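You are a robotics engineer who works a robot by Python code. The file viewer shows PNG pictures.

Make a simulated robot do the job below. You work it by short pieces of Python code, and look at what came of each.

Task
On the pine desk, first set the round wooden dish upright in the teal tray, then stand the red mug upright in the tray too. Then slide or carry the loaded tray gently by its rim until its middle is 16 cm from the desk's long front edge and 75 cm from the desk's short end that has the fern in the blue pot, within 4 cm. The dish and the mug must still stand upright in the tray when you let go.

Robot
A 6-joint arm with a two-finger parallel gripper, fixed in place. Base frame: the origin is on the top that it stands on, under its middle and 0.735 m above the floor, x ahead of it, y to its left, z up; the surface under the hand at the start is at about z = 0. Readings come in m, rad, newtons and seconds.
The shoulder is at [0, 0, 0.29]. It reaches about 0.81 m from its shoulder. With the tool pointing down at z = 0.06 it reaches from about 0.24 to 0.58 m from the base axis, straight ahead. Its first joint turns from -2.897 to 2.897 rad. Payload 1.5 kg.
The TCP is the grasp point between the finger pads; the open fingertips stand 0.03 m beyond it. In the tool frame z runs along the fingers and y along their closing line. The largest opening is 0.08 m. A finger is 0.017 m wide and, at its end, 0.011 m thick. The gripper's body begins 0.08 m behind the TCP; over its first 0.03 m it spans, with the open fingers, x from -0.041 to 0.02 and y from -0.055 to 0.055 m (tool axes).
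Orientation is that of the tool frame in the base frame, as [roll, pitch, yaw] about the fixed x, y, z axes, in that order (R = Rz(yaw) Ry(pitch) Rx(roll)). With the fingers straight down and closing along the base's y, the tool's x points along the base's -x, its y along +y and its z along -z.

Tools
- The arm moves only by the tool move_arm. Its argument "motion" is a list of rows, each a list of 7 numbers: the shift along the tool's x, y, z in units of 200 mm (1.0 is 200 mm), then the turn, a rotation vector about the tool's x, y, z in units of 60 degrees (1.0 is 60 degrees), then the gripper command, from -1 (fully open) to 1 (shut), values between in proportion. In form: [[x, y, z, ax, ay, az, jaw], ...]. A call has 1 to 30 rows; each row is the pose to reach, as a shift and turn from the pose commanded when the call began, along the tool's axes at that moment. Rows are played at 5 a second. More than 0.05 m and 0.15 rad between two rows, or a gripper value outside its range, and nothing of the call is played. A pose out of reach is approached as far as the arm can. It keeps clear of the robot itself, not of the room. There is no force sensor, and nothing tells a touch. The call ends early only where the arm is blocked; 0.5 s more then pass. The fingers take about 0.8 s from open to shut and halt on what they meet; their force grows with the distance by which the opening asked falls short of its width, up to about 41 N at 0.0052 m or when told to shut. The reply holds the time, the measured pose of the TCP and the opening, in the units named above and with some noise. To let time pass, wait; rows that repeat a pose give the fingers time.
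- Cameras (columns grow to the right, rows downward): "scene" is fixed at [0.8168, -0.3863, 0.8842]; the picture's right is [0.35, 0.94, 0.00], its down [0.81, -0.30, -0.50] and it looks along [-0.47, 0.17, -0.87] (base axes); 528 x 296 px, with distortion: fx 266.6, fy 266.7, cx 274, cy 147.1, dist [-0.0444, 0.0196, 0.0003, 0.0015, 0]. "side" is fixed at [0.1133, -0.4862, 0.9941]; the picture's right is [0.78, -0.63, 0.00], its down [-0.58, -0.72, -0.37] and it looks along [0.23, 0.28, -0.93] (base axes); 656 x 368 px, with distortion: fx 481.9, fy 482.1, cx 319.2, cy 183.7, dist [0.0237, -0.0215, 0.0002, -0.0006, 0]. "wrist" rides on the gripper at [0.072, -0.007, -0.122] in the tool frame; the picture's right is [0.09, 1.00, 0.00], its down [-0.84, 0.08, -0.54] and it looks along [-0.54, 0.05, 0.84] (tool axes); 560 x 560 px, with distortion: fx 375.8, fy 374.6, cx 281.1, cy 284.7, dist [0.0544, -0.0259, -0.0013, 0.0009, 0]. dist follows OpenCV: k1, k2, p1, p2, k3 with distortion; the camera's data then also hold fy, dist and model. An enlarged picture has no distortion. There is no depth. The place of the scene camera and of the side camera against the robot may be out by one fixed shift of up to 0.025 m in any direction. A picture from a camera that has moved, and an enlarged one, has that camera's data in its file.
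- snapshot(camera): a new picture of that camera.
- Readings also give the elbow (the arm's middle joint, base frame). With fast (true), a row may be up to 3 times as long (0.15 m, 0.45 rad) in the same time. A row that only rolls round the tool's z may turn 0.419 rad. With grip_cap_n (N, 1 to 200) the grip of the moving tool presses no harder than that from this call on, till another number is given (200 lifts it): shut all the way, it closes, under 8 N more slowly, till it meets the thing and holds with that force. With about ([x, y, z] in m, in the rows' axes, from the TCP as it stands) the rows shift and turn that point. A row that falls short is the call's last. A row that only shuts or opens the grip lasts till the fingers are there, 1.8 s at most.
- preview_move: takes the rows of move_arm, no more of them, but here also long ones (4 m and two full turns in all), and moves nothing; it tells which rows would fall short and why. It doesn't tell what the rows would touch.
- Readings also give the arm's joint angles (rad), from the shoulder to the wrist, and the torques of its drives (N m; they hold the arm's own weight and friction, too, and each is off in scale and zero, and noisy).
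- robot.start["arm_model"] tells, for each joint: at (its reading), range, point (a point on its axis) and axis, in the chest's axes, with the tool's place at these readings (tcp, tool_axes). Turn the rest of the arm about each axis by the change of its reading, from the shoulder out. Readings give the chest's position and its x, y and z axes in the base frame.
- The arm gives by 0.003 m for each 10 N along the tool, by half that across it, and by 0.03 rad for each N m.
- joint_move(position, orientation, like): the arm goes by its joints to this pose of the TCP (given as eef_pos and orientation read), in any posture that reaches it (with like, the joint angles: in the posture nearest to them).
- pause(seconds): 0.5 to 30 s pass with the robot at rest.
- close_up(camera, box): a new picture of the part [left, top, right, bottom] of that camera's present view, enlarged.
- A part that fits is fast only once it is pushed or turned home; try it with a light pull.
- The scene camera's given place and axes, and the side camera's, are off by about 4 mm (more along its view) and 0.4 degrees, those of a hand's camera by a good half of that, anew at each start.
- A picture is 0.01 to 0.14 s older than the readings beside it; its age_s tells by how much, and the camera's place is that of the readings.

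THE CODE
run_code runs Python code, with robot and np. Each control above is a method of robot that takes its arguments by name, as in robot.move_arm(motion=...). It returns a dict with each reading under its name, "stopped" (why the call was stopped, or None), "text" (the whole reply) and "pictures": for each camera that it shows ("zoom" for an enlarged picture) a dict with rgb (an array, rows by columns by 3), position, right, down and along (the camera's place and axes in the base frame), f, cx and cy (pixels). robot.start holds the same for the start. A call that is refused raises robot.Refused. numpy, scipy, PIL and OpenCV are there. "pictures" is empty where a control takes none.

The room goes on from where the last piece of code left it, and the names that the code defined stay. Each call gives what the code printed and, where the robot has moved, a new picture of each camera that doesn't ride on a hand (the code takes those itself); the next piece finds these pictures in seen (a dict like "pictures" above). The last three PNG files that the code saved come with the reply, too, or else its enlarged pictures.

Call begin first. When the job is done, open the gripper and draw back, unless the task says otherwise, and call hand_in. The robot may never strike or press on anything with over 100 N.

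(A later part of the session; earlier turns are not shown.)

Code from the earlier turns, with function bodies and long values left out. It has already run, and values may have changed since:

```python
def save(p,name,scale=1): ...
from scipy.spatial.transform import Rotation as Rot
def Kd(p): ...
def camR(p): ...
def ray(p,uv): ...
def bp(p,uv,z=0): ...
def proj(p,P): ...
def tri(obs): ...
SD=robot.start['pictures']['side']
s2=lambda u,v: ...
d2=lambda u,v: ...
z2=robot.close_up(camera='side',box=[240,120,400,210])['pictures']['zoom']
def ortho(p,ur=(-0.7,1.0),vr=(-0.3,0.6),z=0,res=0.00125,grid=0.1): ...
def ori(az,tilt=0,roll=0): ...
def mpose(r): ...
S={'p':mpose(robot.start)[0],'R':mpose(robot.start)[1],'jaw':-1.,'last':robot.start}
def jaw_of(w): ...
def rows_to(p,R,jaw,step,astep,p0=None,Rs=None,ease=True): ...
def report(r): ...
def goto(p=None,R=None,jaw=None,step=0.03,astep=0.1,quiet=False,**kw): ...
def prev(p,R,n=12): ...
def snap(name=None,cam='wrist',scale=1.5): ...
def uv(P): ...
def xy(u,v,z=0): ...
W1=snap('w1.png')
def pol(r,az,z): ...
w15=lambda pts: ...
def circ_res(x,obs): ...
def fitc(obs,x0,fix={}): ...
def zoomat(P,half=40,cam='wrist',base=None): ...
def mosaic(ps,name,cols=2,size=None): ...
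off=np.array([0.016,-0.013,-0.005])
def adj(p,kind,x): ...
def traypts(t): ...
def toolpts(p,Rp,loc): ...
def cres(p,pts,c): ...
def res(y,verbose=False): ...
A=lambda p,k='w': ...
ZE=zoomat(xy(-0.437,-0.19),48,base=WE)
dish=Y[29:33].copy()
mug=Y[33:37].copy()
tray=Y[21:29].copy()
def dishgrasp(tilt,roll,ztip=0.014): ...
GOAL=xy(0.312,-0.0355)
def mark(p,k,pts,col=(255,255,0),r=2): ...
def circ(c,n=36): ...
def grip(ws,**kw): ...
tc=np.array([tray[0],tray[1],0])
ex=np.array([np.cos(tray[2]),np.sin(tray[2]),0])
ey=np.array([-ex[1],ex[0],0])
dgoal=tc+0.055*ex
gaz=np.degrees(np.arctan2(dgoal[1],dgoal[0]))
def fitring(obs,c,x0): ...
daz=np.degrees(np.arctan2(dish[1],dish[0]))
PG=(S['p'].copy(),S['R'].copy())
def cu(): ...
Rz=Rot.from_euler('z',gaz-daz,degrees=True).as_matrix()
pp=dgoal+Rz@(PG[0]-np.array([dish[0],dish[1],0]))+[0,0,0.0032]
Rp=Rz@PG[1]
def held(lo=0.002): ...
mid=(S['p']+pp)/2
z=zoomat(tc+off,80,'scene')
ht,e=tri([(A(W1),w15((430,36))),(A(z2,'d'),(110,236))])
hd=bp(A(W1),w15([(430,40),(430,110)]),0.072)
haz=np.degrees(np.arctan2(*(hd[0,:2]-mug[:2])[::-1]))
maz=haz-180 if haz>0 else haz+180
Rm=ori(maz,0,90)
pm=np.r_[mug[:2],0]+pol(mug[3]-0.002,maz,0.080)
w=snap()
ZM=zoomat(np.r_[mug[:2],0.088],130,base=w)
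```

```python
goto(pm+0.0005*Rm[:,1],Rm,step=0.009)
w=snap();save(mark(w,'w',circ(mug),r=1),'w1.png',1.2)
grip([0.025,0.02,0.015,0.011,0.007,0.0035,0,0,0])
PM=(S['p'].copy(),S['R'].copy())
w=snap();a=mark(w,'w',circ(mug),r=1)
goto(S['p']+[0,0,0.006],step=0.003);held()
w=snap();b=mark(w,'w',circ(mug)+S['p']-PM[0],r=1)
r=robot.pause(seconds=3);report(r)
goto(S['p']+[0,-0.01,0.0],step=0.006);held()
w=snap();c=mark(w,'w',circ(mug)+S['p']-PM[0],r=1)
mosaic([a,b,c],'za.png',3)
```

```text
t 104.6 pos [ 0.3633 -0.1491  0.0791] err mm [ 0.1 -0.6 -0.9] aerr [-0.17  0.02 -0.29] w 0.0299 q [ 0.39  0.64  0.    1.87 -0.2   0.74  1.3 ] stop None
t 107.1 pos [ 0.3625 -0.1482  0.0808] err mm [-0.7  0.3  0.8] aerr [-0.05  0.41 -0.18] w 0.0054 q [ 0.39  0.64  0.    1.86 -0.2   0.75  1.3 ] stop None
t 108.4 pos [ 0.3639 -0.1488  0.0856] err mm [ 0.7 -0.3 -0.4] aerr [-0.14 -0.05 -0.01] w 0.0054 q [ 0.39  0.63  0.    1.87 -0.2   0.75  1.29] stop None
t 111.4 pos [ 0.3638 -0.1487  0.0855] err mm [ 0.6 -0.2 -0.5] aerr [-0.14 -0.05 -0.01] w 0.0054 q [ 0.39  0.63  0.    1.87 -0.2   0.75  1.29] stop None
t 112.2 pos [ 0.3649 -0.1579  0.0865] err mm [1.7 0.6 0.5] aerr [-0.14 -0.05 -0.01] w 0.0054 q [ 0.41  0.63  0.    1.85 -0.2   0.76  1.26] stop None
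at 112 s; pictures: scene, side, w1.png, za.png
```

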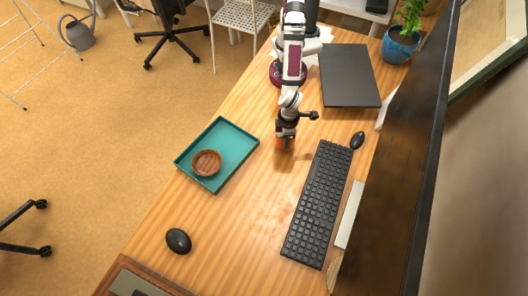

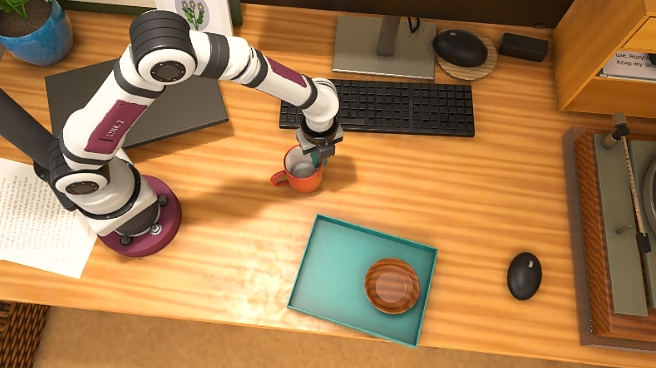

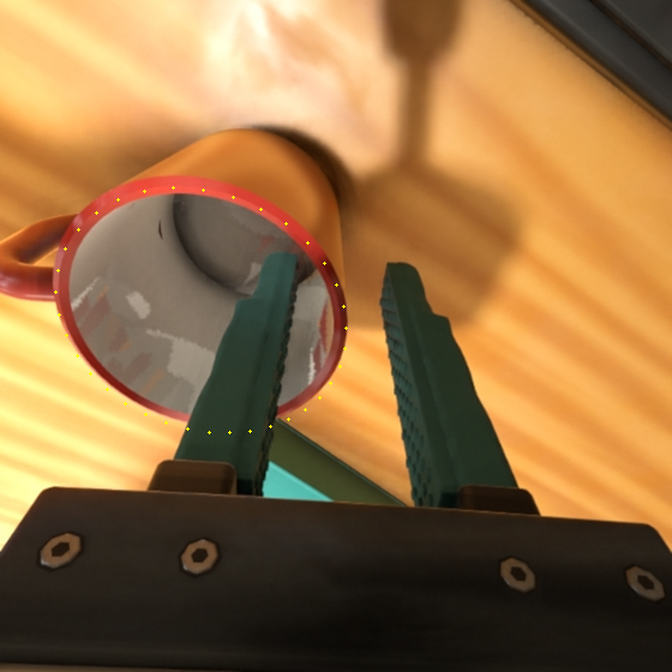

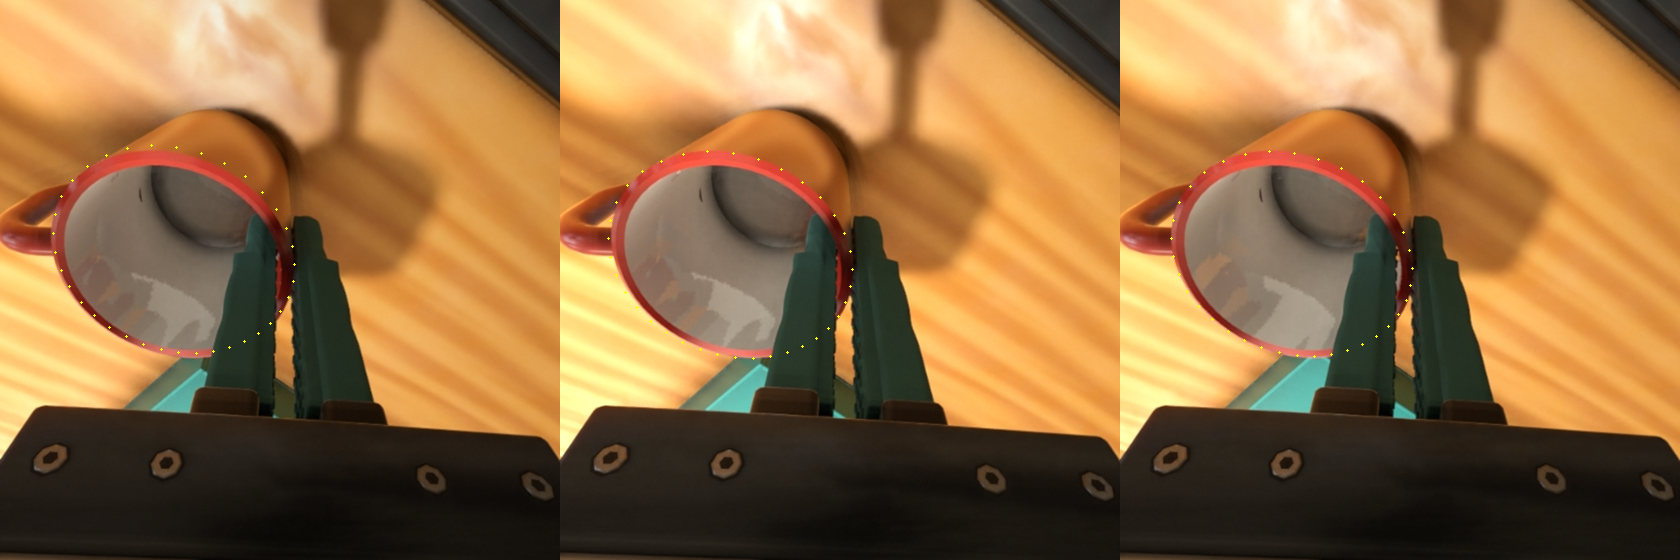

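```python
mgoal=tc-0.058*ex+0.004*ey
Rz=Rot.from_euler('z',20,degrees=True).as_matrix()
pq=mgoal+Rz@(PM[0]-np.r_[mug[:2],0])+[0,0,0.0032];Rq=Rz@PM[1]
print(pq,prev(pq+[0,0,0.05],Rq))
goto(S['p']+[0,0,0.02],step=0.006);held()
goto(np.r_[S['p'][:2],PM[0][2]+0.055],step=0.007);held()
mid=(S['p']+pq)/2;mid[2]=S['p'][2]
goto(mid,Rot.from_euler('z',10,degrees=True).as_matrix()@PM[1],step=0.012,astep=0.04);held()
goto(np.r_[pq[:2],mid[2]],Rq,step=0.012,astep=0.04);held()
goto(pq+[0,0,0.01],Rq,step=0.007);held()
w=snap();save(mark(w,'w',circ([mgoal[0],mgoal[1],0.088+0.0132,0.0396]),r=1),'w1.png',1.5)
z=zoomat(tc+off,80,'scene');save(z,'z1.png',2)
```

```text
[ 0.2915 -0.3473  0.0832] every row is in reach
t 113.7 pos [ 0.3639 -0.1589  0.1059] err mm [ 0.7 -0.4 -0.1] aerr [-0.14 -0.05 -0.01] w 0.0054 q [ 0.41  0.58  0.    1.84 -0.22  0.83  1.25] stop None
t 115.5 pos [ 0.3643 -0.1581  0.1356] err mm [1.1 0.4 0.6] aerr [-0.14 -0.05 -0.01] w 0.0054 q [ 0.41  0.52  0.    1.83 -0.25  0.92  1.22] stop None
t 118.0 pos [ 0.3262 -0.2526  0.1352] err mm [-1.2  0.3  0.2] aerr [ 0.22 -0.06 -0.21] w 0.0054 q [ 0.66  0.57  0.    1.74 -0.26  0.98  0.78] stop None
t 120.5 pos [ 0.2933 -0.3487  0.1355] err mm [ 1.8 -1.4  0.5] aerr [ 0.06 -0.03 -0.24] w 0.0054 q [ 0.87  0.68  0.    1.53 -0.29  1.09  0.36] stop None
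t 122.4 pos [ 0.2921 -0.3479  0.0937] err mm [ 0.6 -0.6  0.5] aerr [ 0.   -0.03 -0.24] w 0.0054 q [ 0.87  0.76  0.    1.56 -0.25  0.96  0.4 ] stop None
at 122 s; pictures: scene, side, w1.png, z1.png
```

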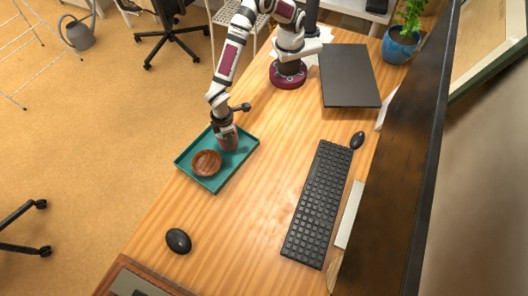

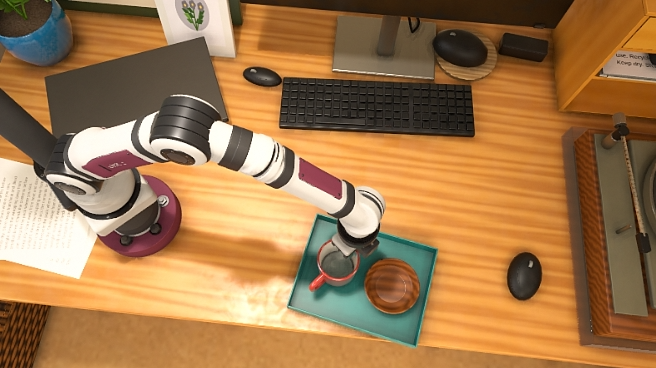

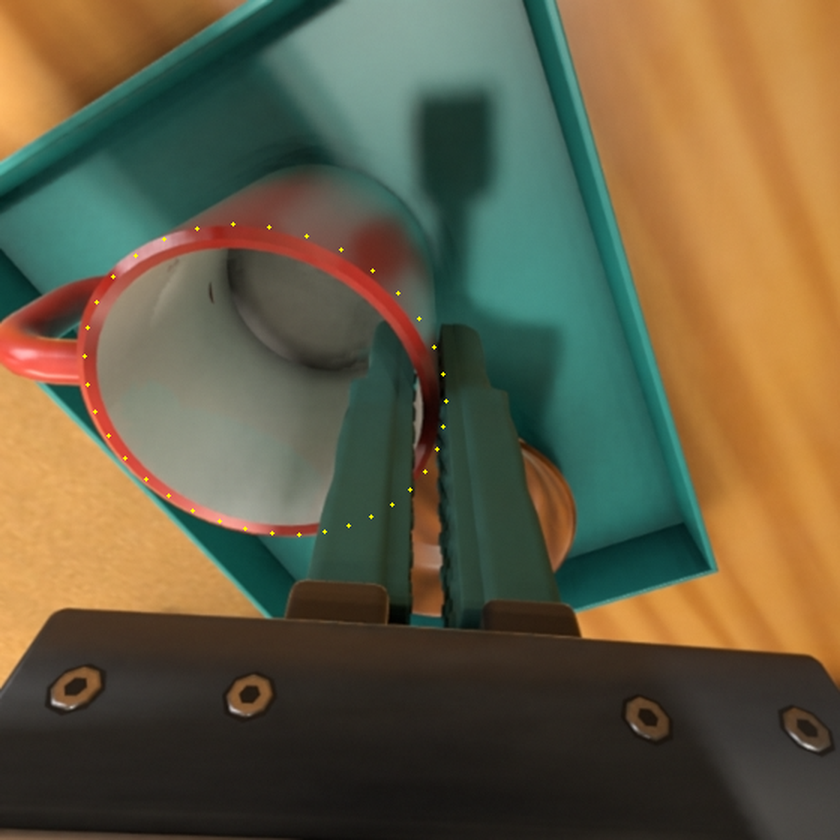

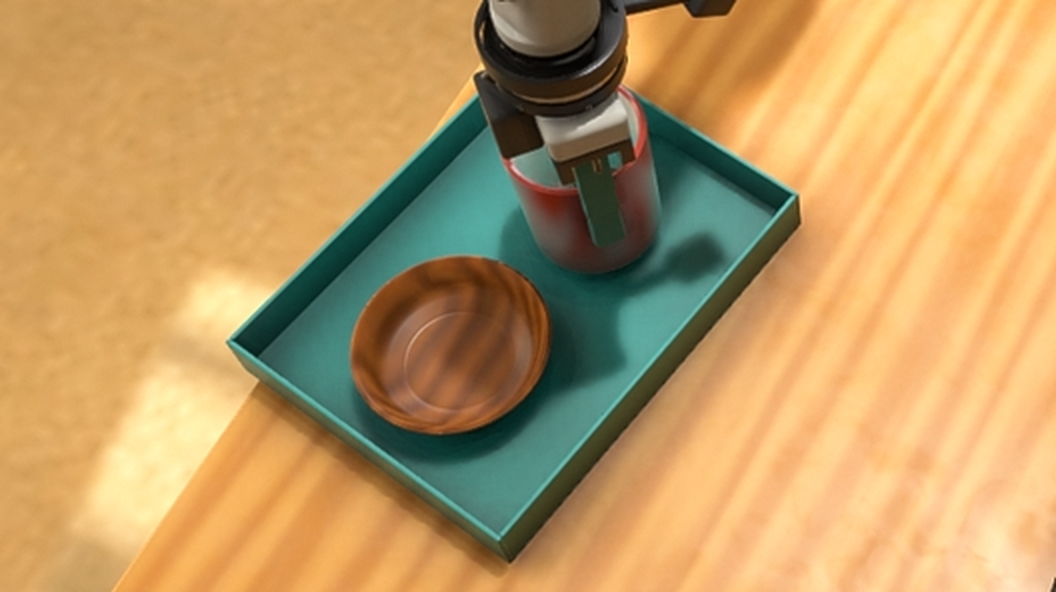

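```python
goto(pq+[0,0,-0.0003],Rq,step=0.003);held()
grip([0.009,0.013,0.018,0.023,0.028,0.028,0.028])
goto(S['p']+[0,0,0.06],step=0.01,quiet=True)
goto(S['p']+[0,0,0.06],step=0.02,quiet=True)
taz=np.degrees(tray[2])
pt=tc+(tray[4]/2-0.0016)*ey-0.01*ex+[0,0,0.042];Rt=ori(taz,0,0)
print(pt,prev(pt+[0,0,0.14],Rt))
goto(pt+[0,0,0.15],Rt,step=0.02)
w=snap();TP=traypts(tray)
pts=np.vstack([np.linspace(TP['T%d'%i],TP['T%d'%((i+1)%4)],12) for i in range(4)])
save(mark(w,'w',pts,r=1),'w1.png',1.5)
z=zoomat(tc+off,80,'scene');save(mark(z,'s',pts,r=1),'z1.png',2)
print(prev(pt,Rt));print(prev(pt+GOAL-tc,Rt))
```

```text
t 123.7 pos [ 0.2928 -0.3479  0.0834] err mm [ 1.3 -0.6  0.5] aerr [-0.06  0.09 -0.24] w 0.0054 q [ 0.87  0.78  0.    1.56 -0.25  0.94  0.41] stop None
t 126.1 pos [ 0.2914 -0.3476  0.0822] err mm [-0.1 -0.3 -0.7] aerr [-0.18  0.14 -0.24] w 0.0278 q [ 0.87  0.78  0.    1.56 -0.25  0.93  0.41] stop None
[ 0.3582 -0.3366  0.042 ] every row is in reach
t 131.5 pos [ 0.3578 -0.3375  0.192 ] err mm [-0.4 -0.9 -0. ] aerr [-0.04  0.36  0.08] w 0.0278 q [ 0.75  0.73  0.    1.23 -0.4   1.4  -0.18] stop None
every row is in reach
every row is in reach
at 131 s; pictures: scene, side, w1.png, z1.png
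```

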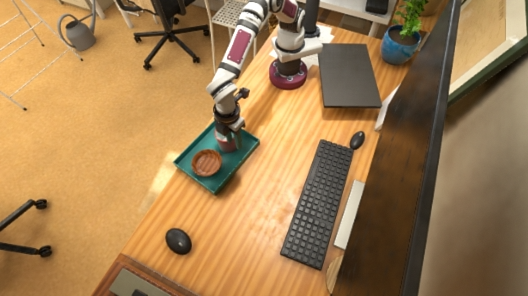

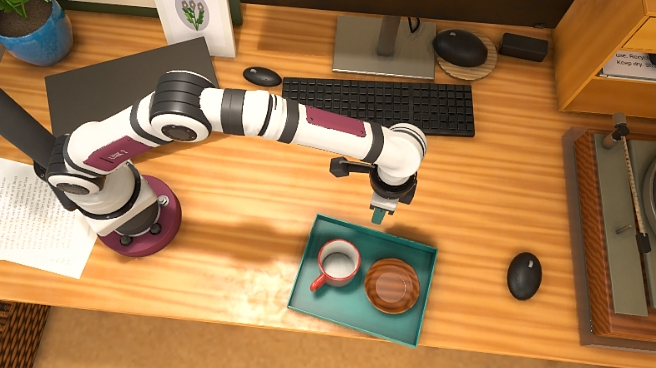

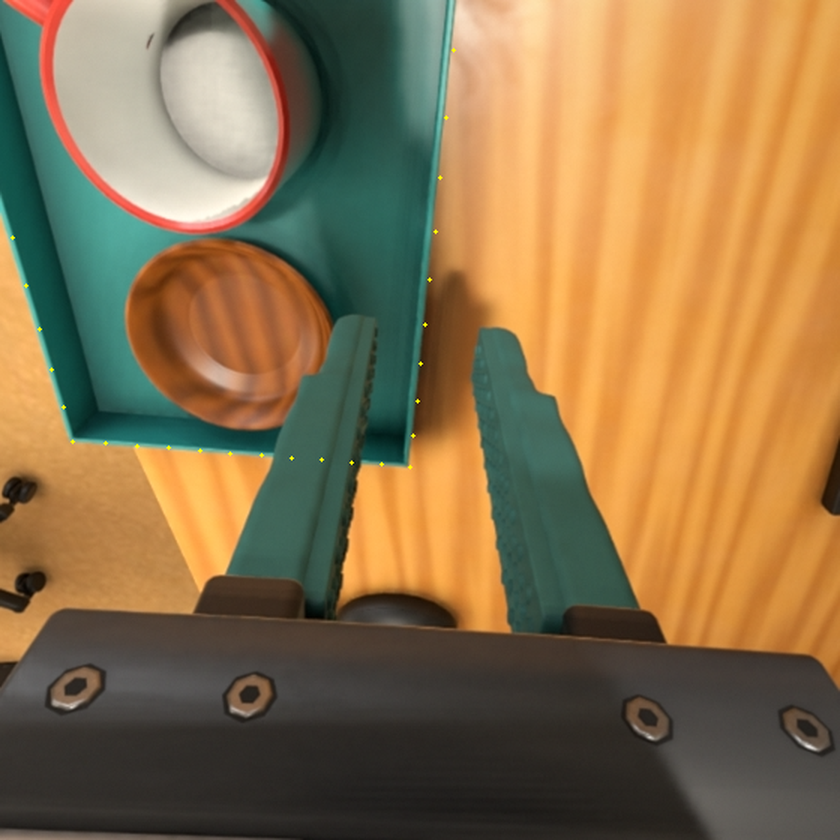

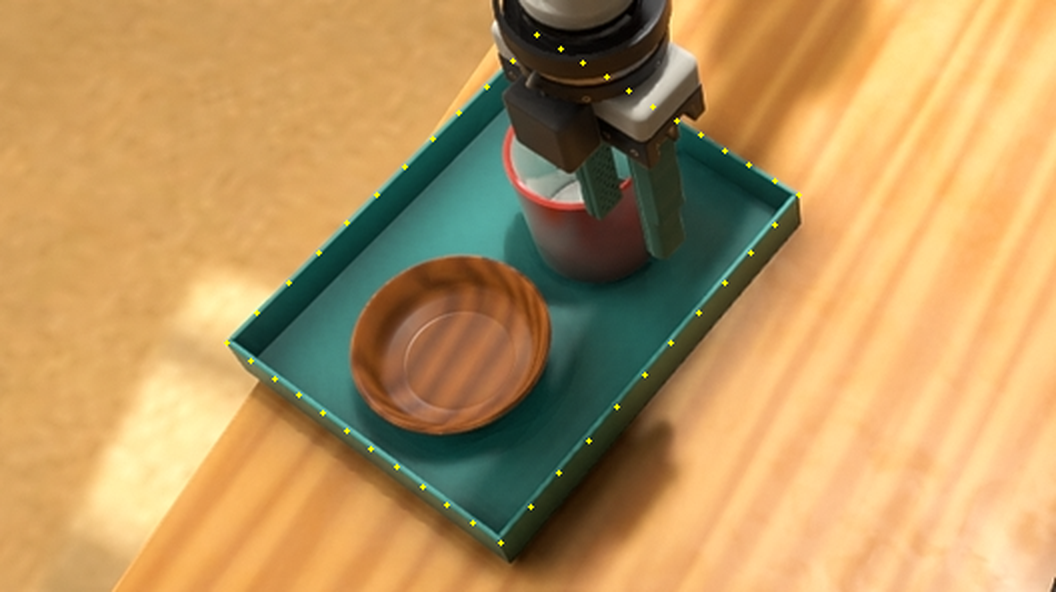

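```python
pt=tc+(tray[4]/2-0.002)*ey-0.01*ex+[0,0,0.041]
goto(pt+[0,0,0.04],Rt,step=0.018,quiet=True)
w=snap();z=zoomat(S['p']+0.04*Rt[:,2],90,base=w);a=z['rgb']
goto(pt,Rt,step=0.007)
w=snap();z=zoomat(S['p']+0.02*Rt[:,2],90,base=w);b=z['rgb']
mosaic([a,b],'za.png');save(mark(w,'w',pts,r=1),'w1.png',1.5)
```

```text
t 135.4 pos [ 0.3583 -0.3374  0.0407] err mm [ 0.4 -0.6 -0.3] aerr [-0.02  0.23 -0.03] w 0.0278 q [ 0.75  0.98  0.    1.34 -0.26  0.97 -0.03] stop None
at 135 s; pictures: scene, side, za.png, w1.png
```

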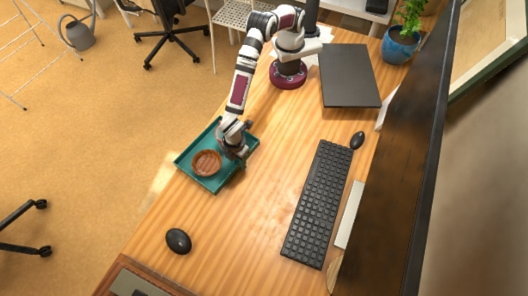

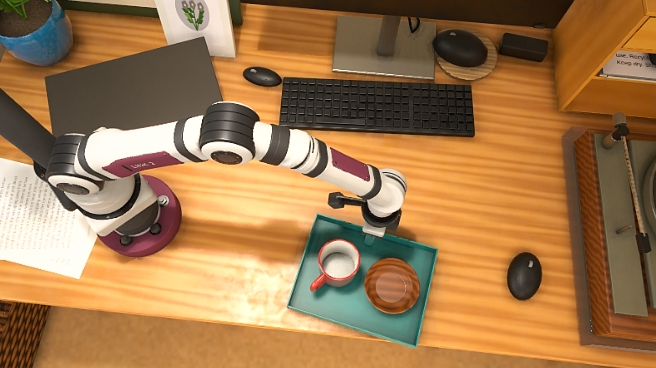

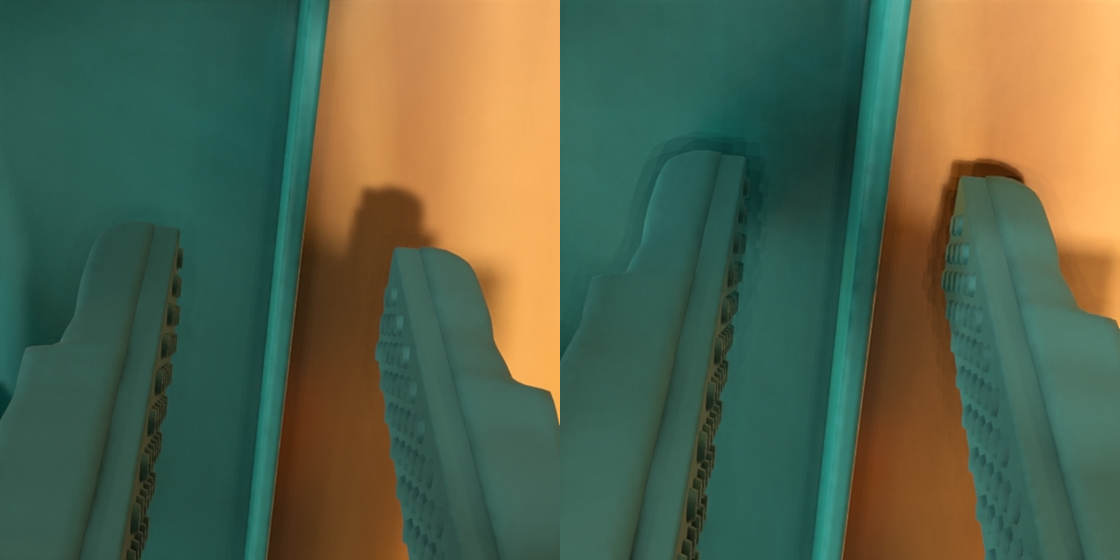

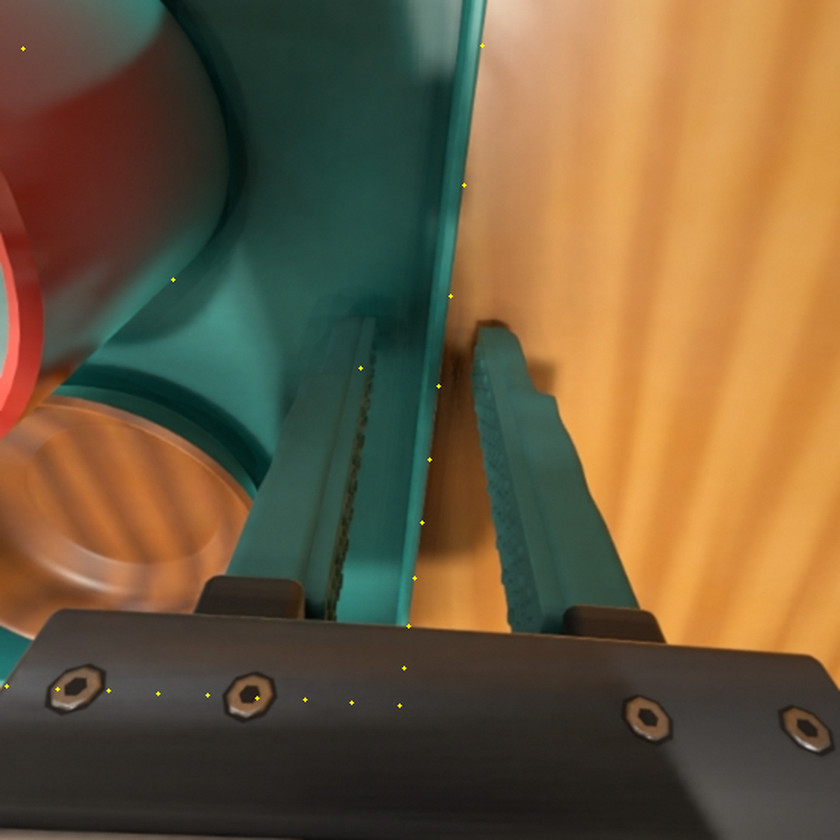

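```python
goto(S['p']+0.001*Rt[:,1],step=0.005,quiet=True)
grip([0.023,0.018,0.013,0.009,0.005,0,0,0])
PT=(S['p'].copy(),S['R'].copy());D=GOAL-tc;print(D,np.linalg.norm(D))
goto(PT[0]+[0,0,0.001]+D/3,step=0.004);held()
w=snap();save(mark(w,'w',pts+D/3,r=1),'w1.png',1.5)
z=zoomat(tc+D/3+off,130,'side');save(mark(z,'d',pts+D/3,r=1),'z1.png',2)
```

```text
t 138.7 pos [ 0.36   -0.3372  0.0396] err mm [ 1.3 -0.9 -1.4] aerr [ 0.04  0.14 -0.03] w 0.0025 q [ 0.75  0.98  0.    1.33 -0.26  0.97 -0.03] stop None
[-0.0856  0.155   0.    ] 0.17704054931940308
t 142.6 pos [ 0.3328 -0.2834  0.0421] err mm [2.6 1.2 0.1] aerr [-0.18  0.06  0.19] w 0.0025 q [ 0.71  0.83  0.    1.65 -0.2   0.76  0.07] stop None
at 143 s; pictures: scene, side, w1.png, z1.png
```

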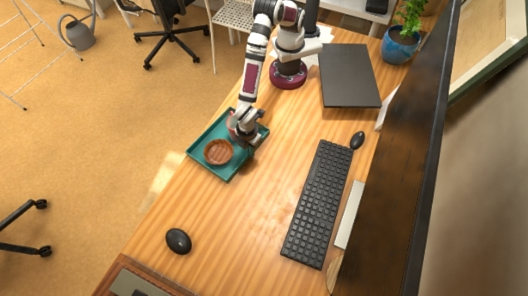

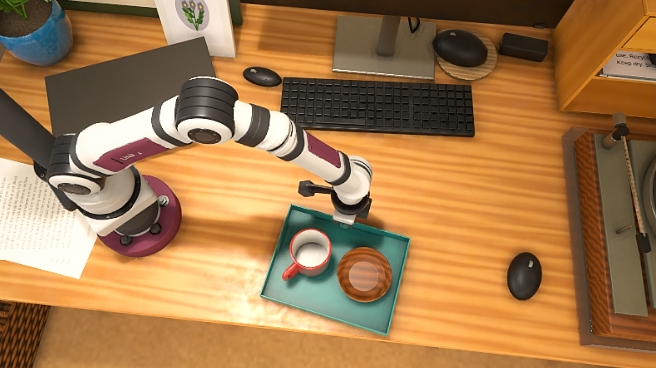

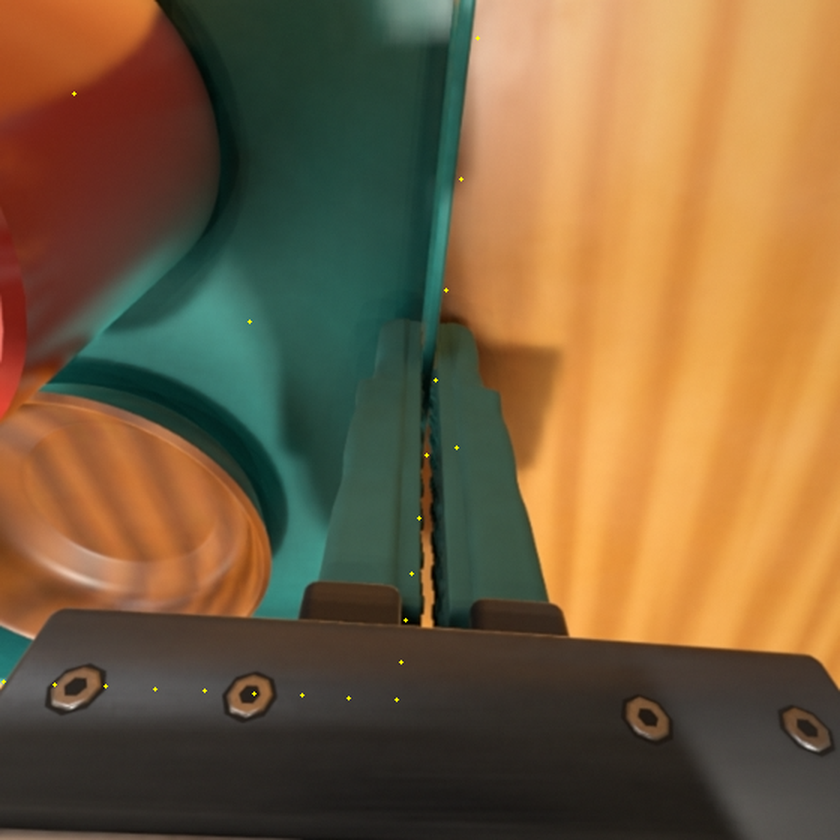

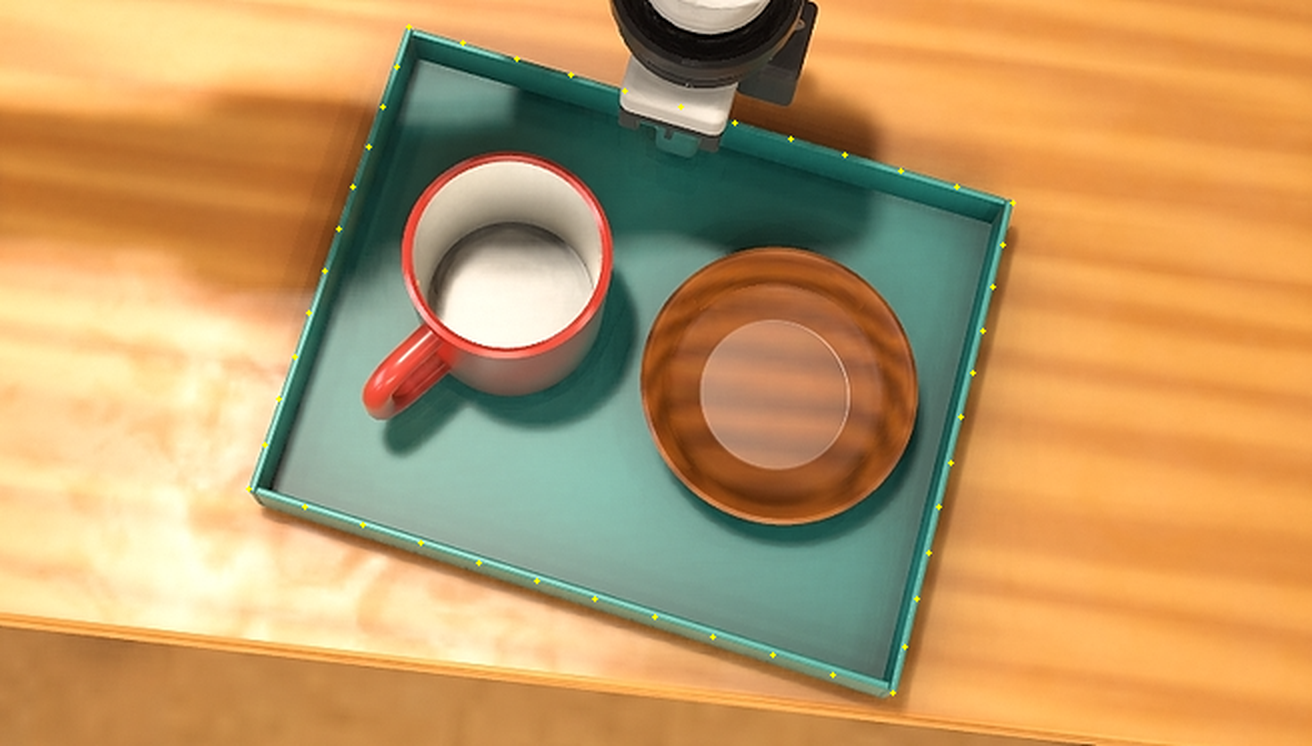

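```python
goto(PT[0]+[0,0,0.001]+D*2/3,step=0.004);held()
goto(PT[0]+[0,0,0.001]+D,step=0.004);held()
goto(PT[0]+D,step=0.004,quiet=True)
z=zoomat(GOAL+off,130,'side');save(mark(z,'d',pts+D,r=1),'z1.png',2)
z=zoomat(GOAL+off,80,'scene');save(mark(z,'s',pts+D,r=1),'z2.png',2)
```

```text
t 147.0 pos [ 0.302  -0.2343  0.0417] err mm [ 0.3 -1.3 -0.3] aerr [ 0.02 -0.23 -0.03] w 0.0025 q [ 0.66  0.71  0.    1.92 -0.15  0.58  0.17] stop None
t 150.7 pos [ 0.2721 -0.182   0.0427] err mm [-1.  -0.7  0.7] aerr [-0.01 -0.19  0.19] w 0.0025 q [ 0.59  0.62  0.    2.15 -0.1   0.42  0.27] stop None
at 151 s; pictures: scene, side, z1.png, z2.png
```

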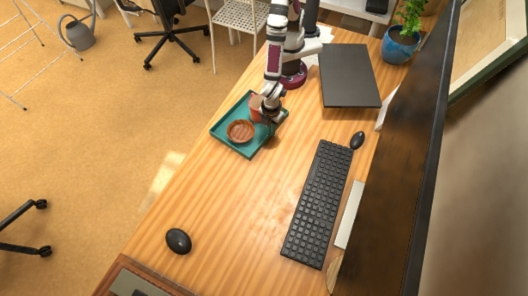

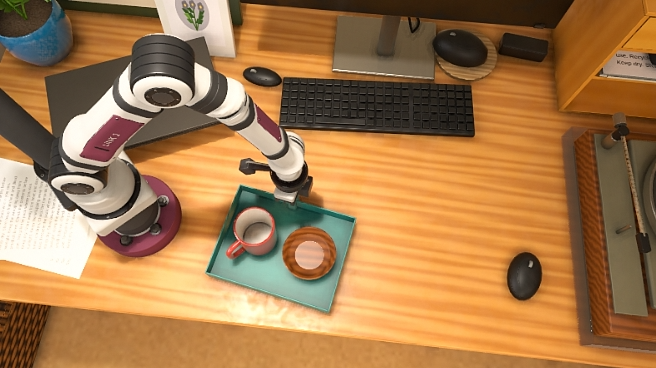

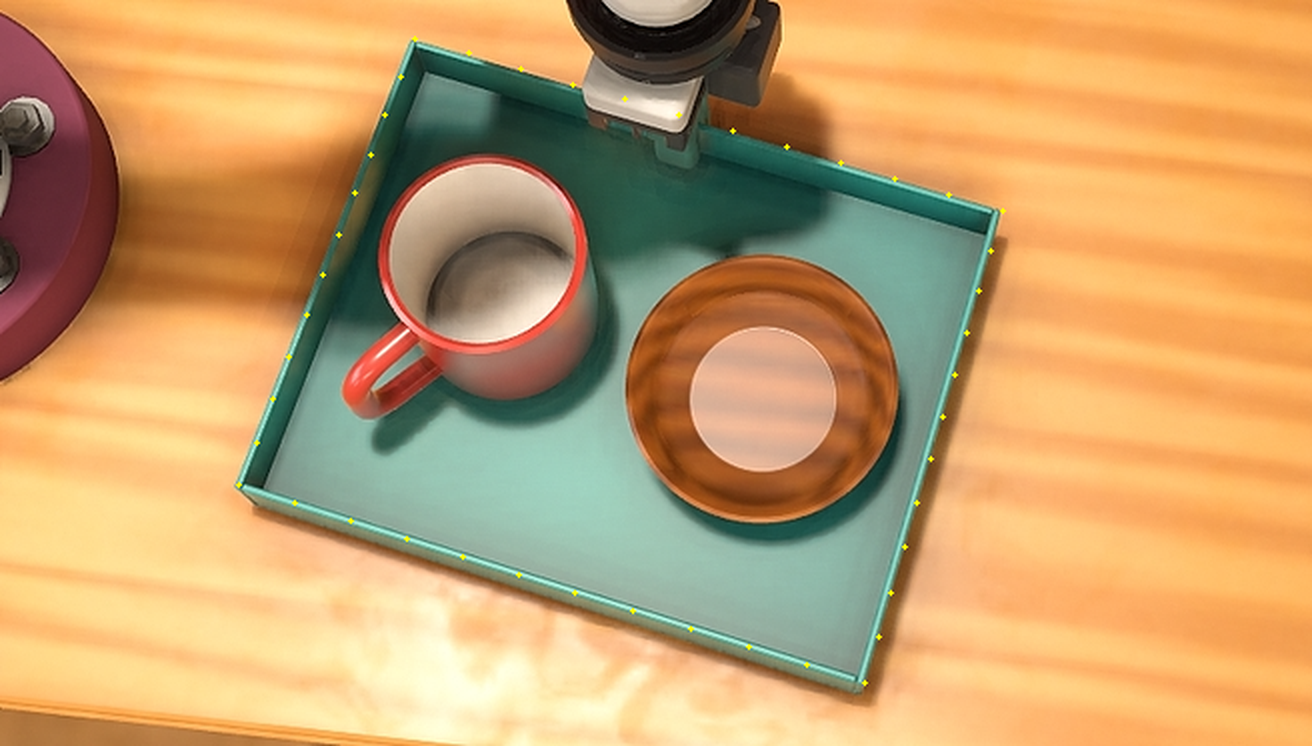

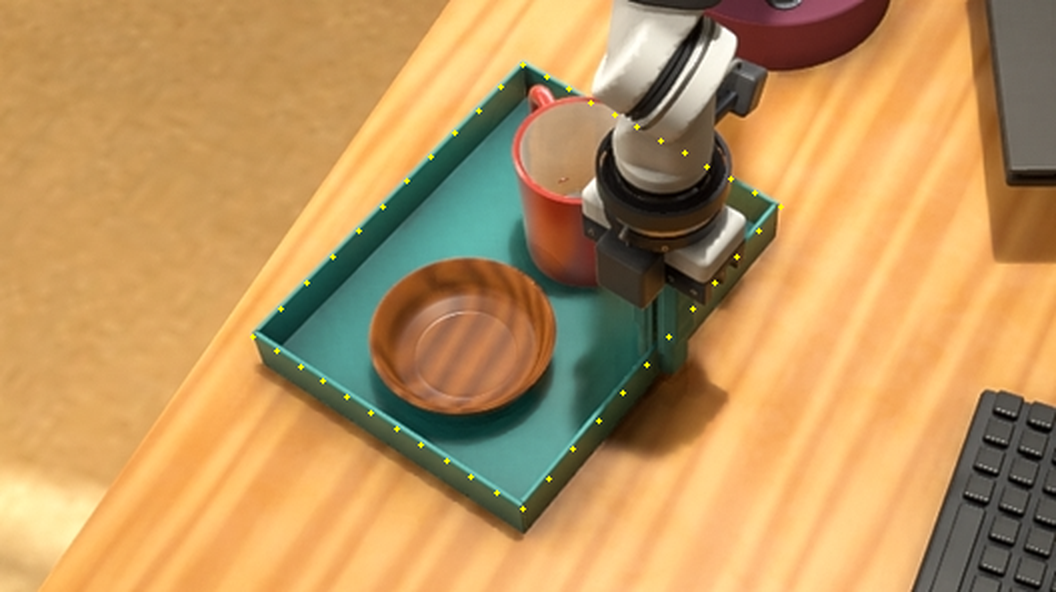

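```python
grip([0.007,0.012,0.018,0.024,0.028,0.028,0.028])
goto(S['p']+[0,0,0.04],step=0.008,quiet=True)
goto(S['p']+[0,0,0.17],step=0.02,quiet=True)
goto(pol(0.40,-18,0.30),ori(-18),jaw=-1)
r=robot.pause(seconds=2)
zf=zoomat(GOAL+off,130,'side');save(mark(zf,'d',pts+D,r=1),'z1.png',2)
zg=zoomat(GOAL+off,80,'scene');save(mark(zg,'s',pts+D,r=1),'z2.png',2)
sd=snap(cam='side');save(np.vstack([SD['rgb'],sd['rgb']]),'cmp.png',1.5)
```

```text
t 154.0 pos [ 0.2731 -0.1817  0.0411] err mm [-0.  -0.4  0.1] aerr [-0.05  0.08 -0.03] w 0.0278 q [ 0.58  0.62  0.    2.15 -0.11  0.43  0.29] stop None
t 160.6 pos [ 0.3809 -0.1249  0.3008] err mm [ 0.5 -1.3  0.8] aerr [ 0.23  0.41 -0.2 ] w 0.0799 q [ 0.32  0.32  0.    1.5  -0.47  1.58 -0.47] stop None
at 163 s; pictures: scene, side, z1.png, z2.png, cmp.png
```

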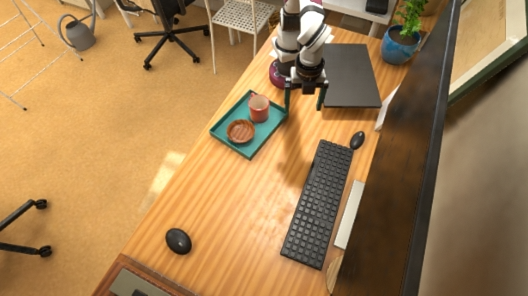

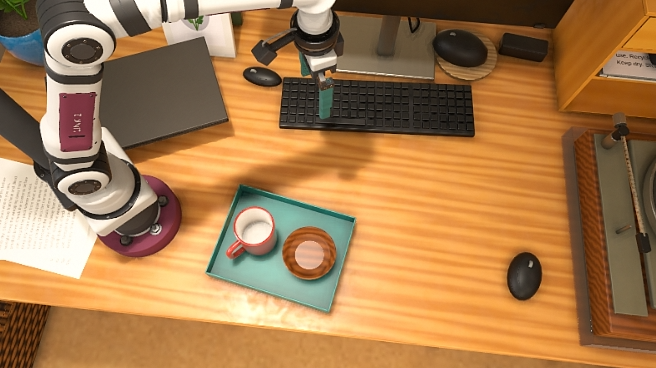

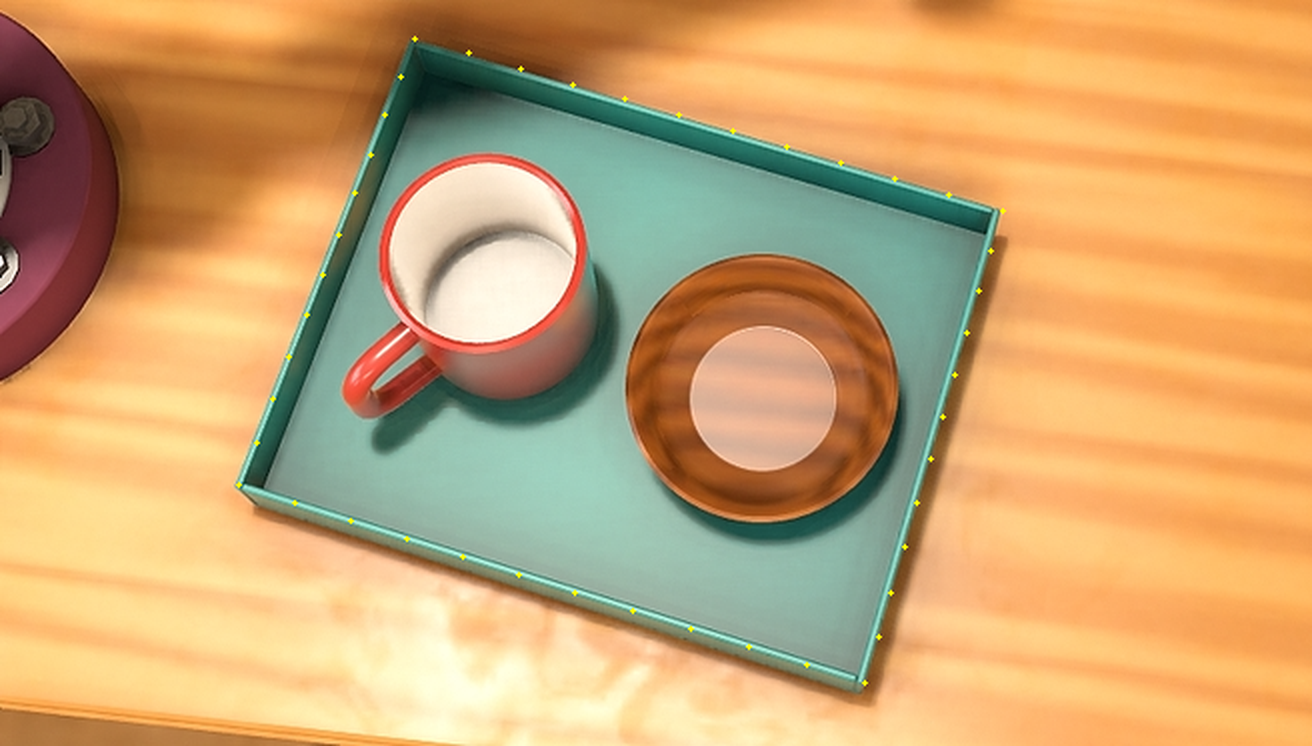

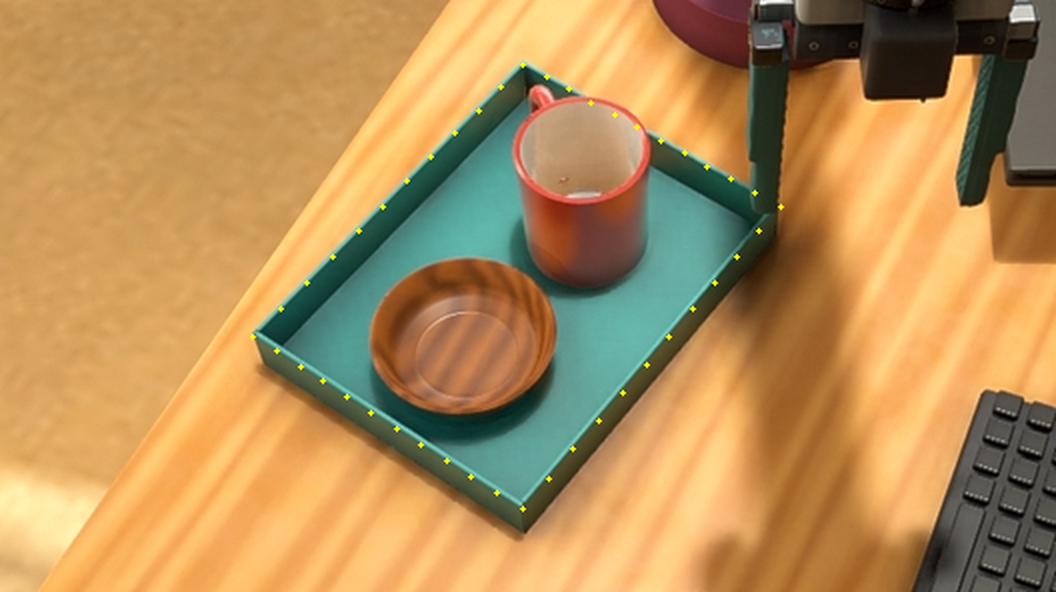

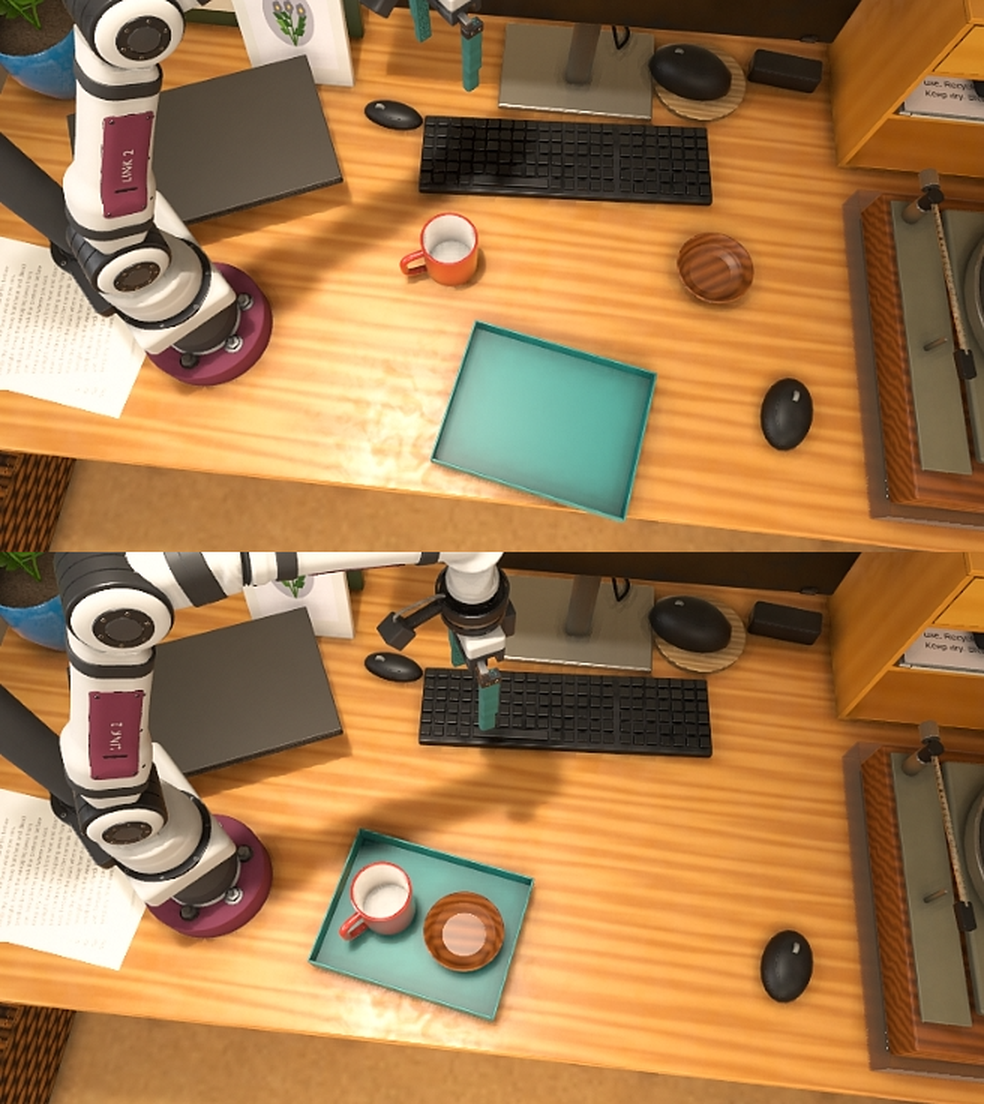

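```python
c=bp(A(zf,'d'),(np.array([(236,487),(415,39),(1001,211),(862,687)])+.5)/2-.5,0.0325).mean(0)
fe=uv(bp(A(zf,'d'),(np.array([(0,701),(400,742)])+.5)/2-.5))
end=uv(bp(A(ZE),[(0,292),(290,276)]))
print(uv(c),fe,end)
print('from front %.3f, from fern end %.3f'%(uv(c)[1]-fe[:,1].mean(),uv(c)[0]-end[:,0].mean()))
```

```text
[ 0.3114 -0.0364] [[ 0.0792 -0.1958]
 [ 0.2394 -0.1955]] [[-0.4371 -0.1067]
 [-0.4379 -0.1912]]
from front 0.159, from fern end 0.749
at 163 s; pictures: none, as the robot has not moved
```

Request:
hand_in()

```text
Handed in.
```

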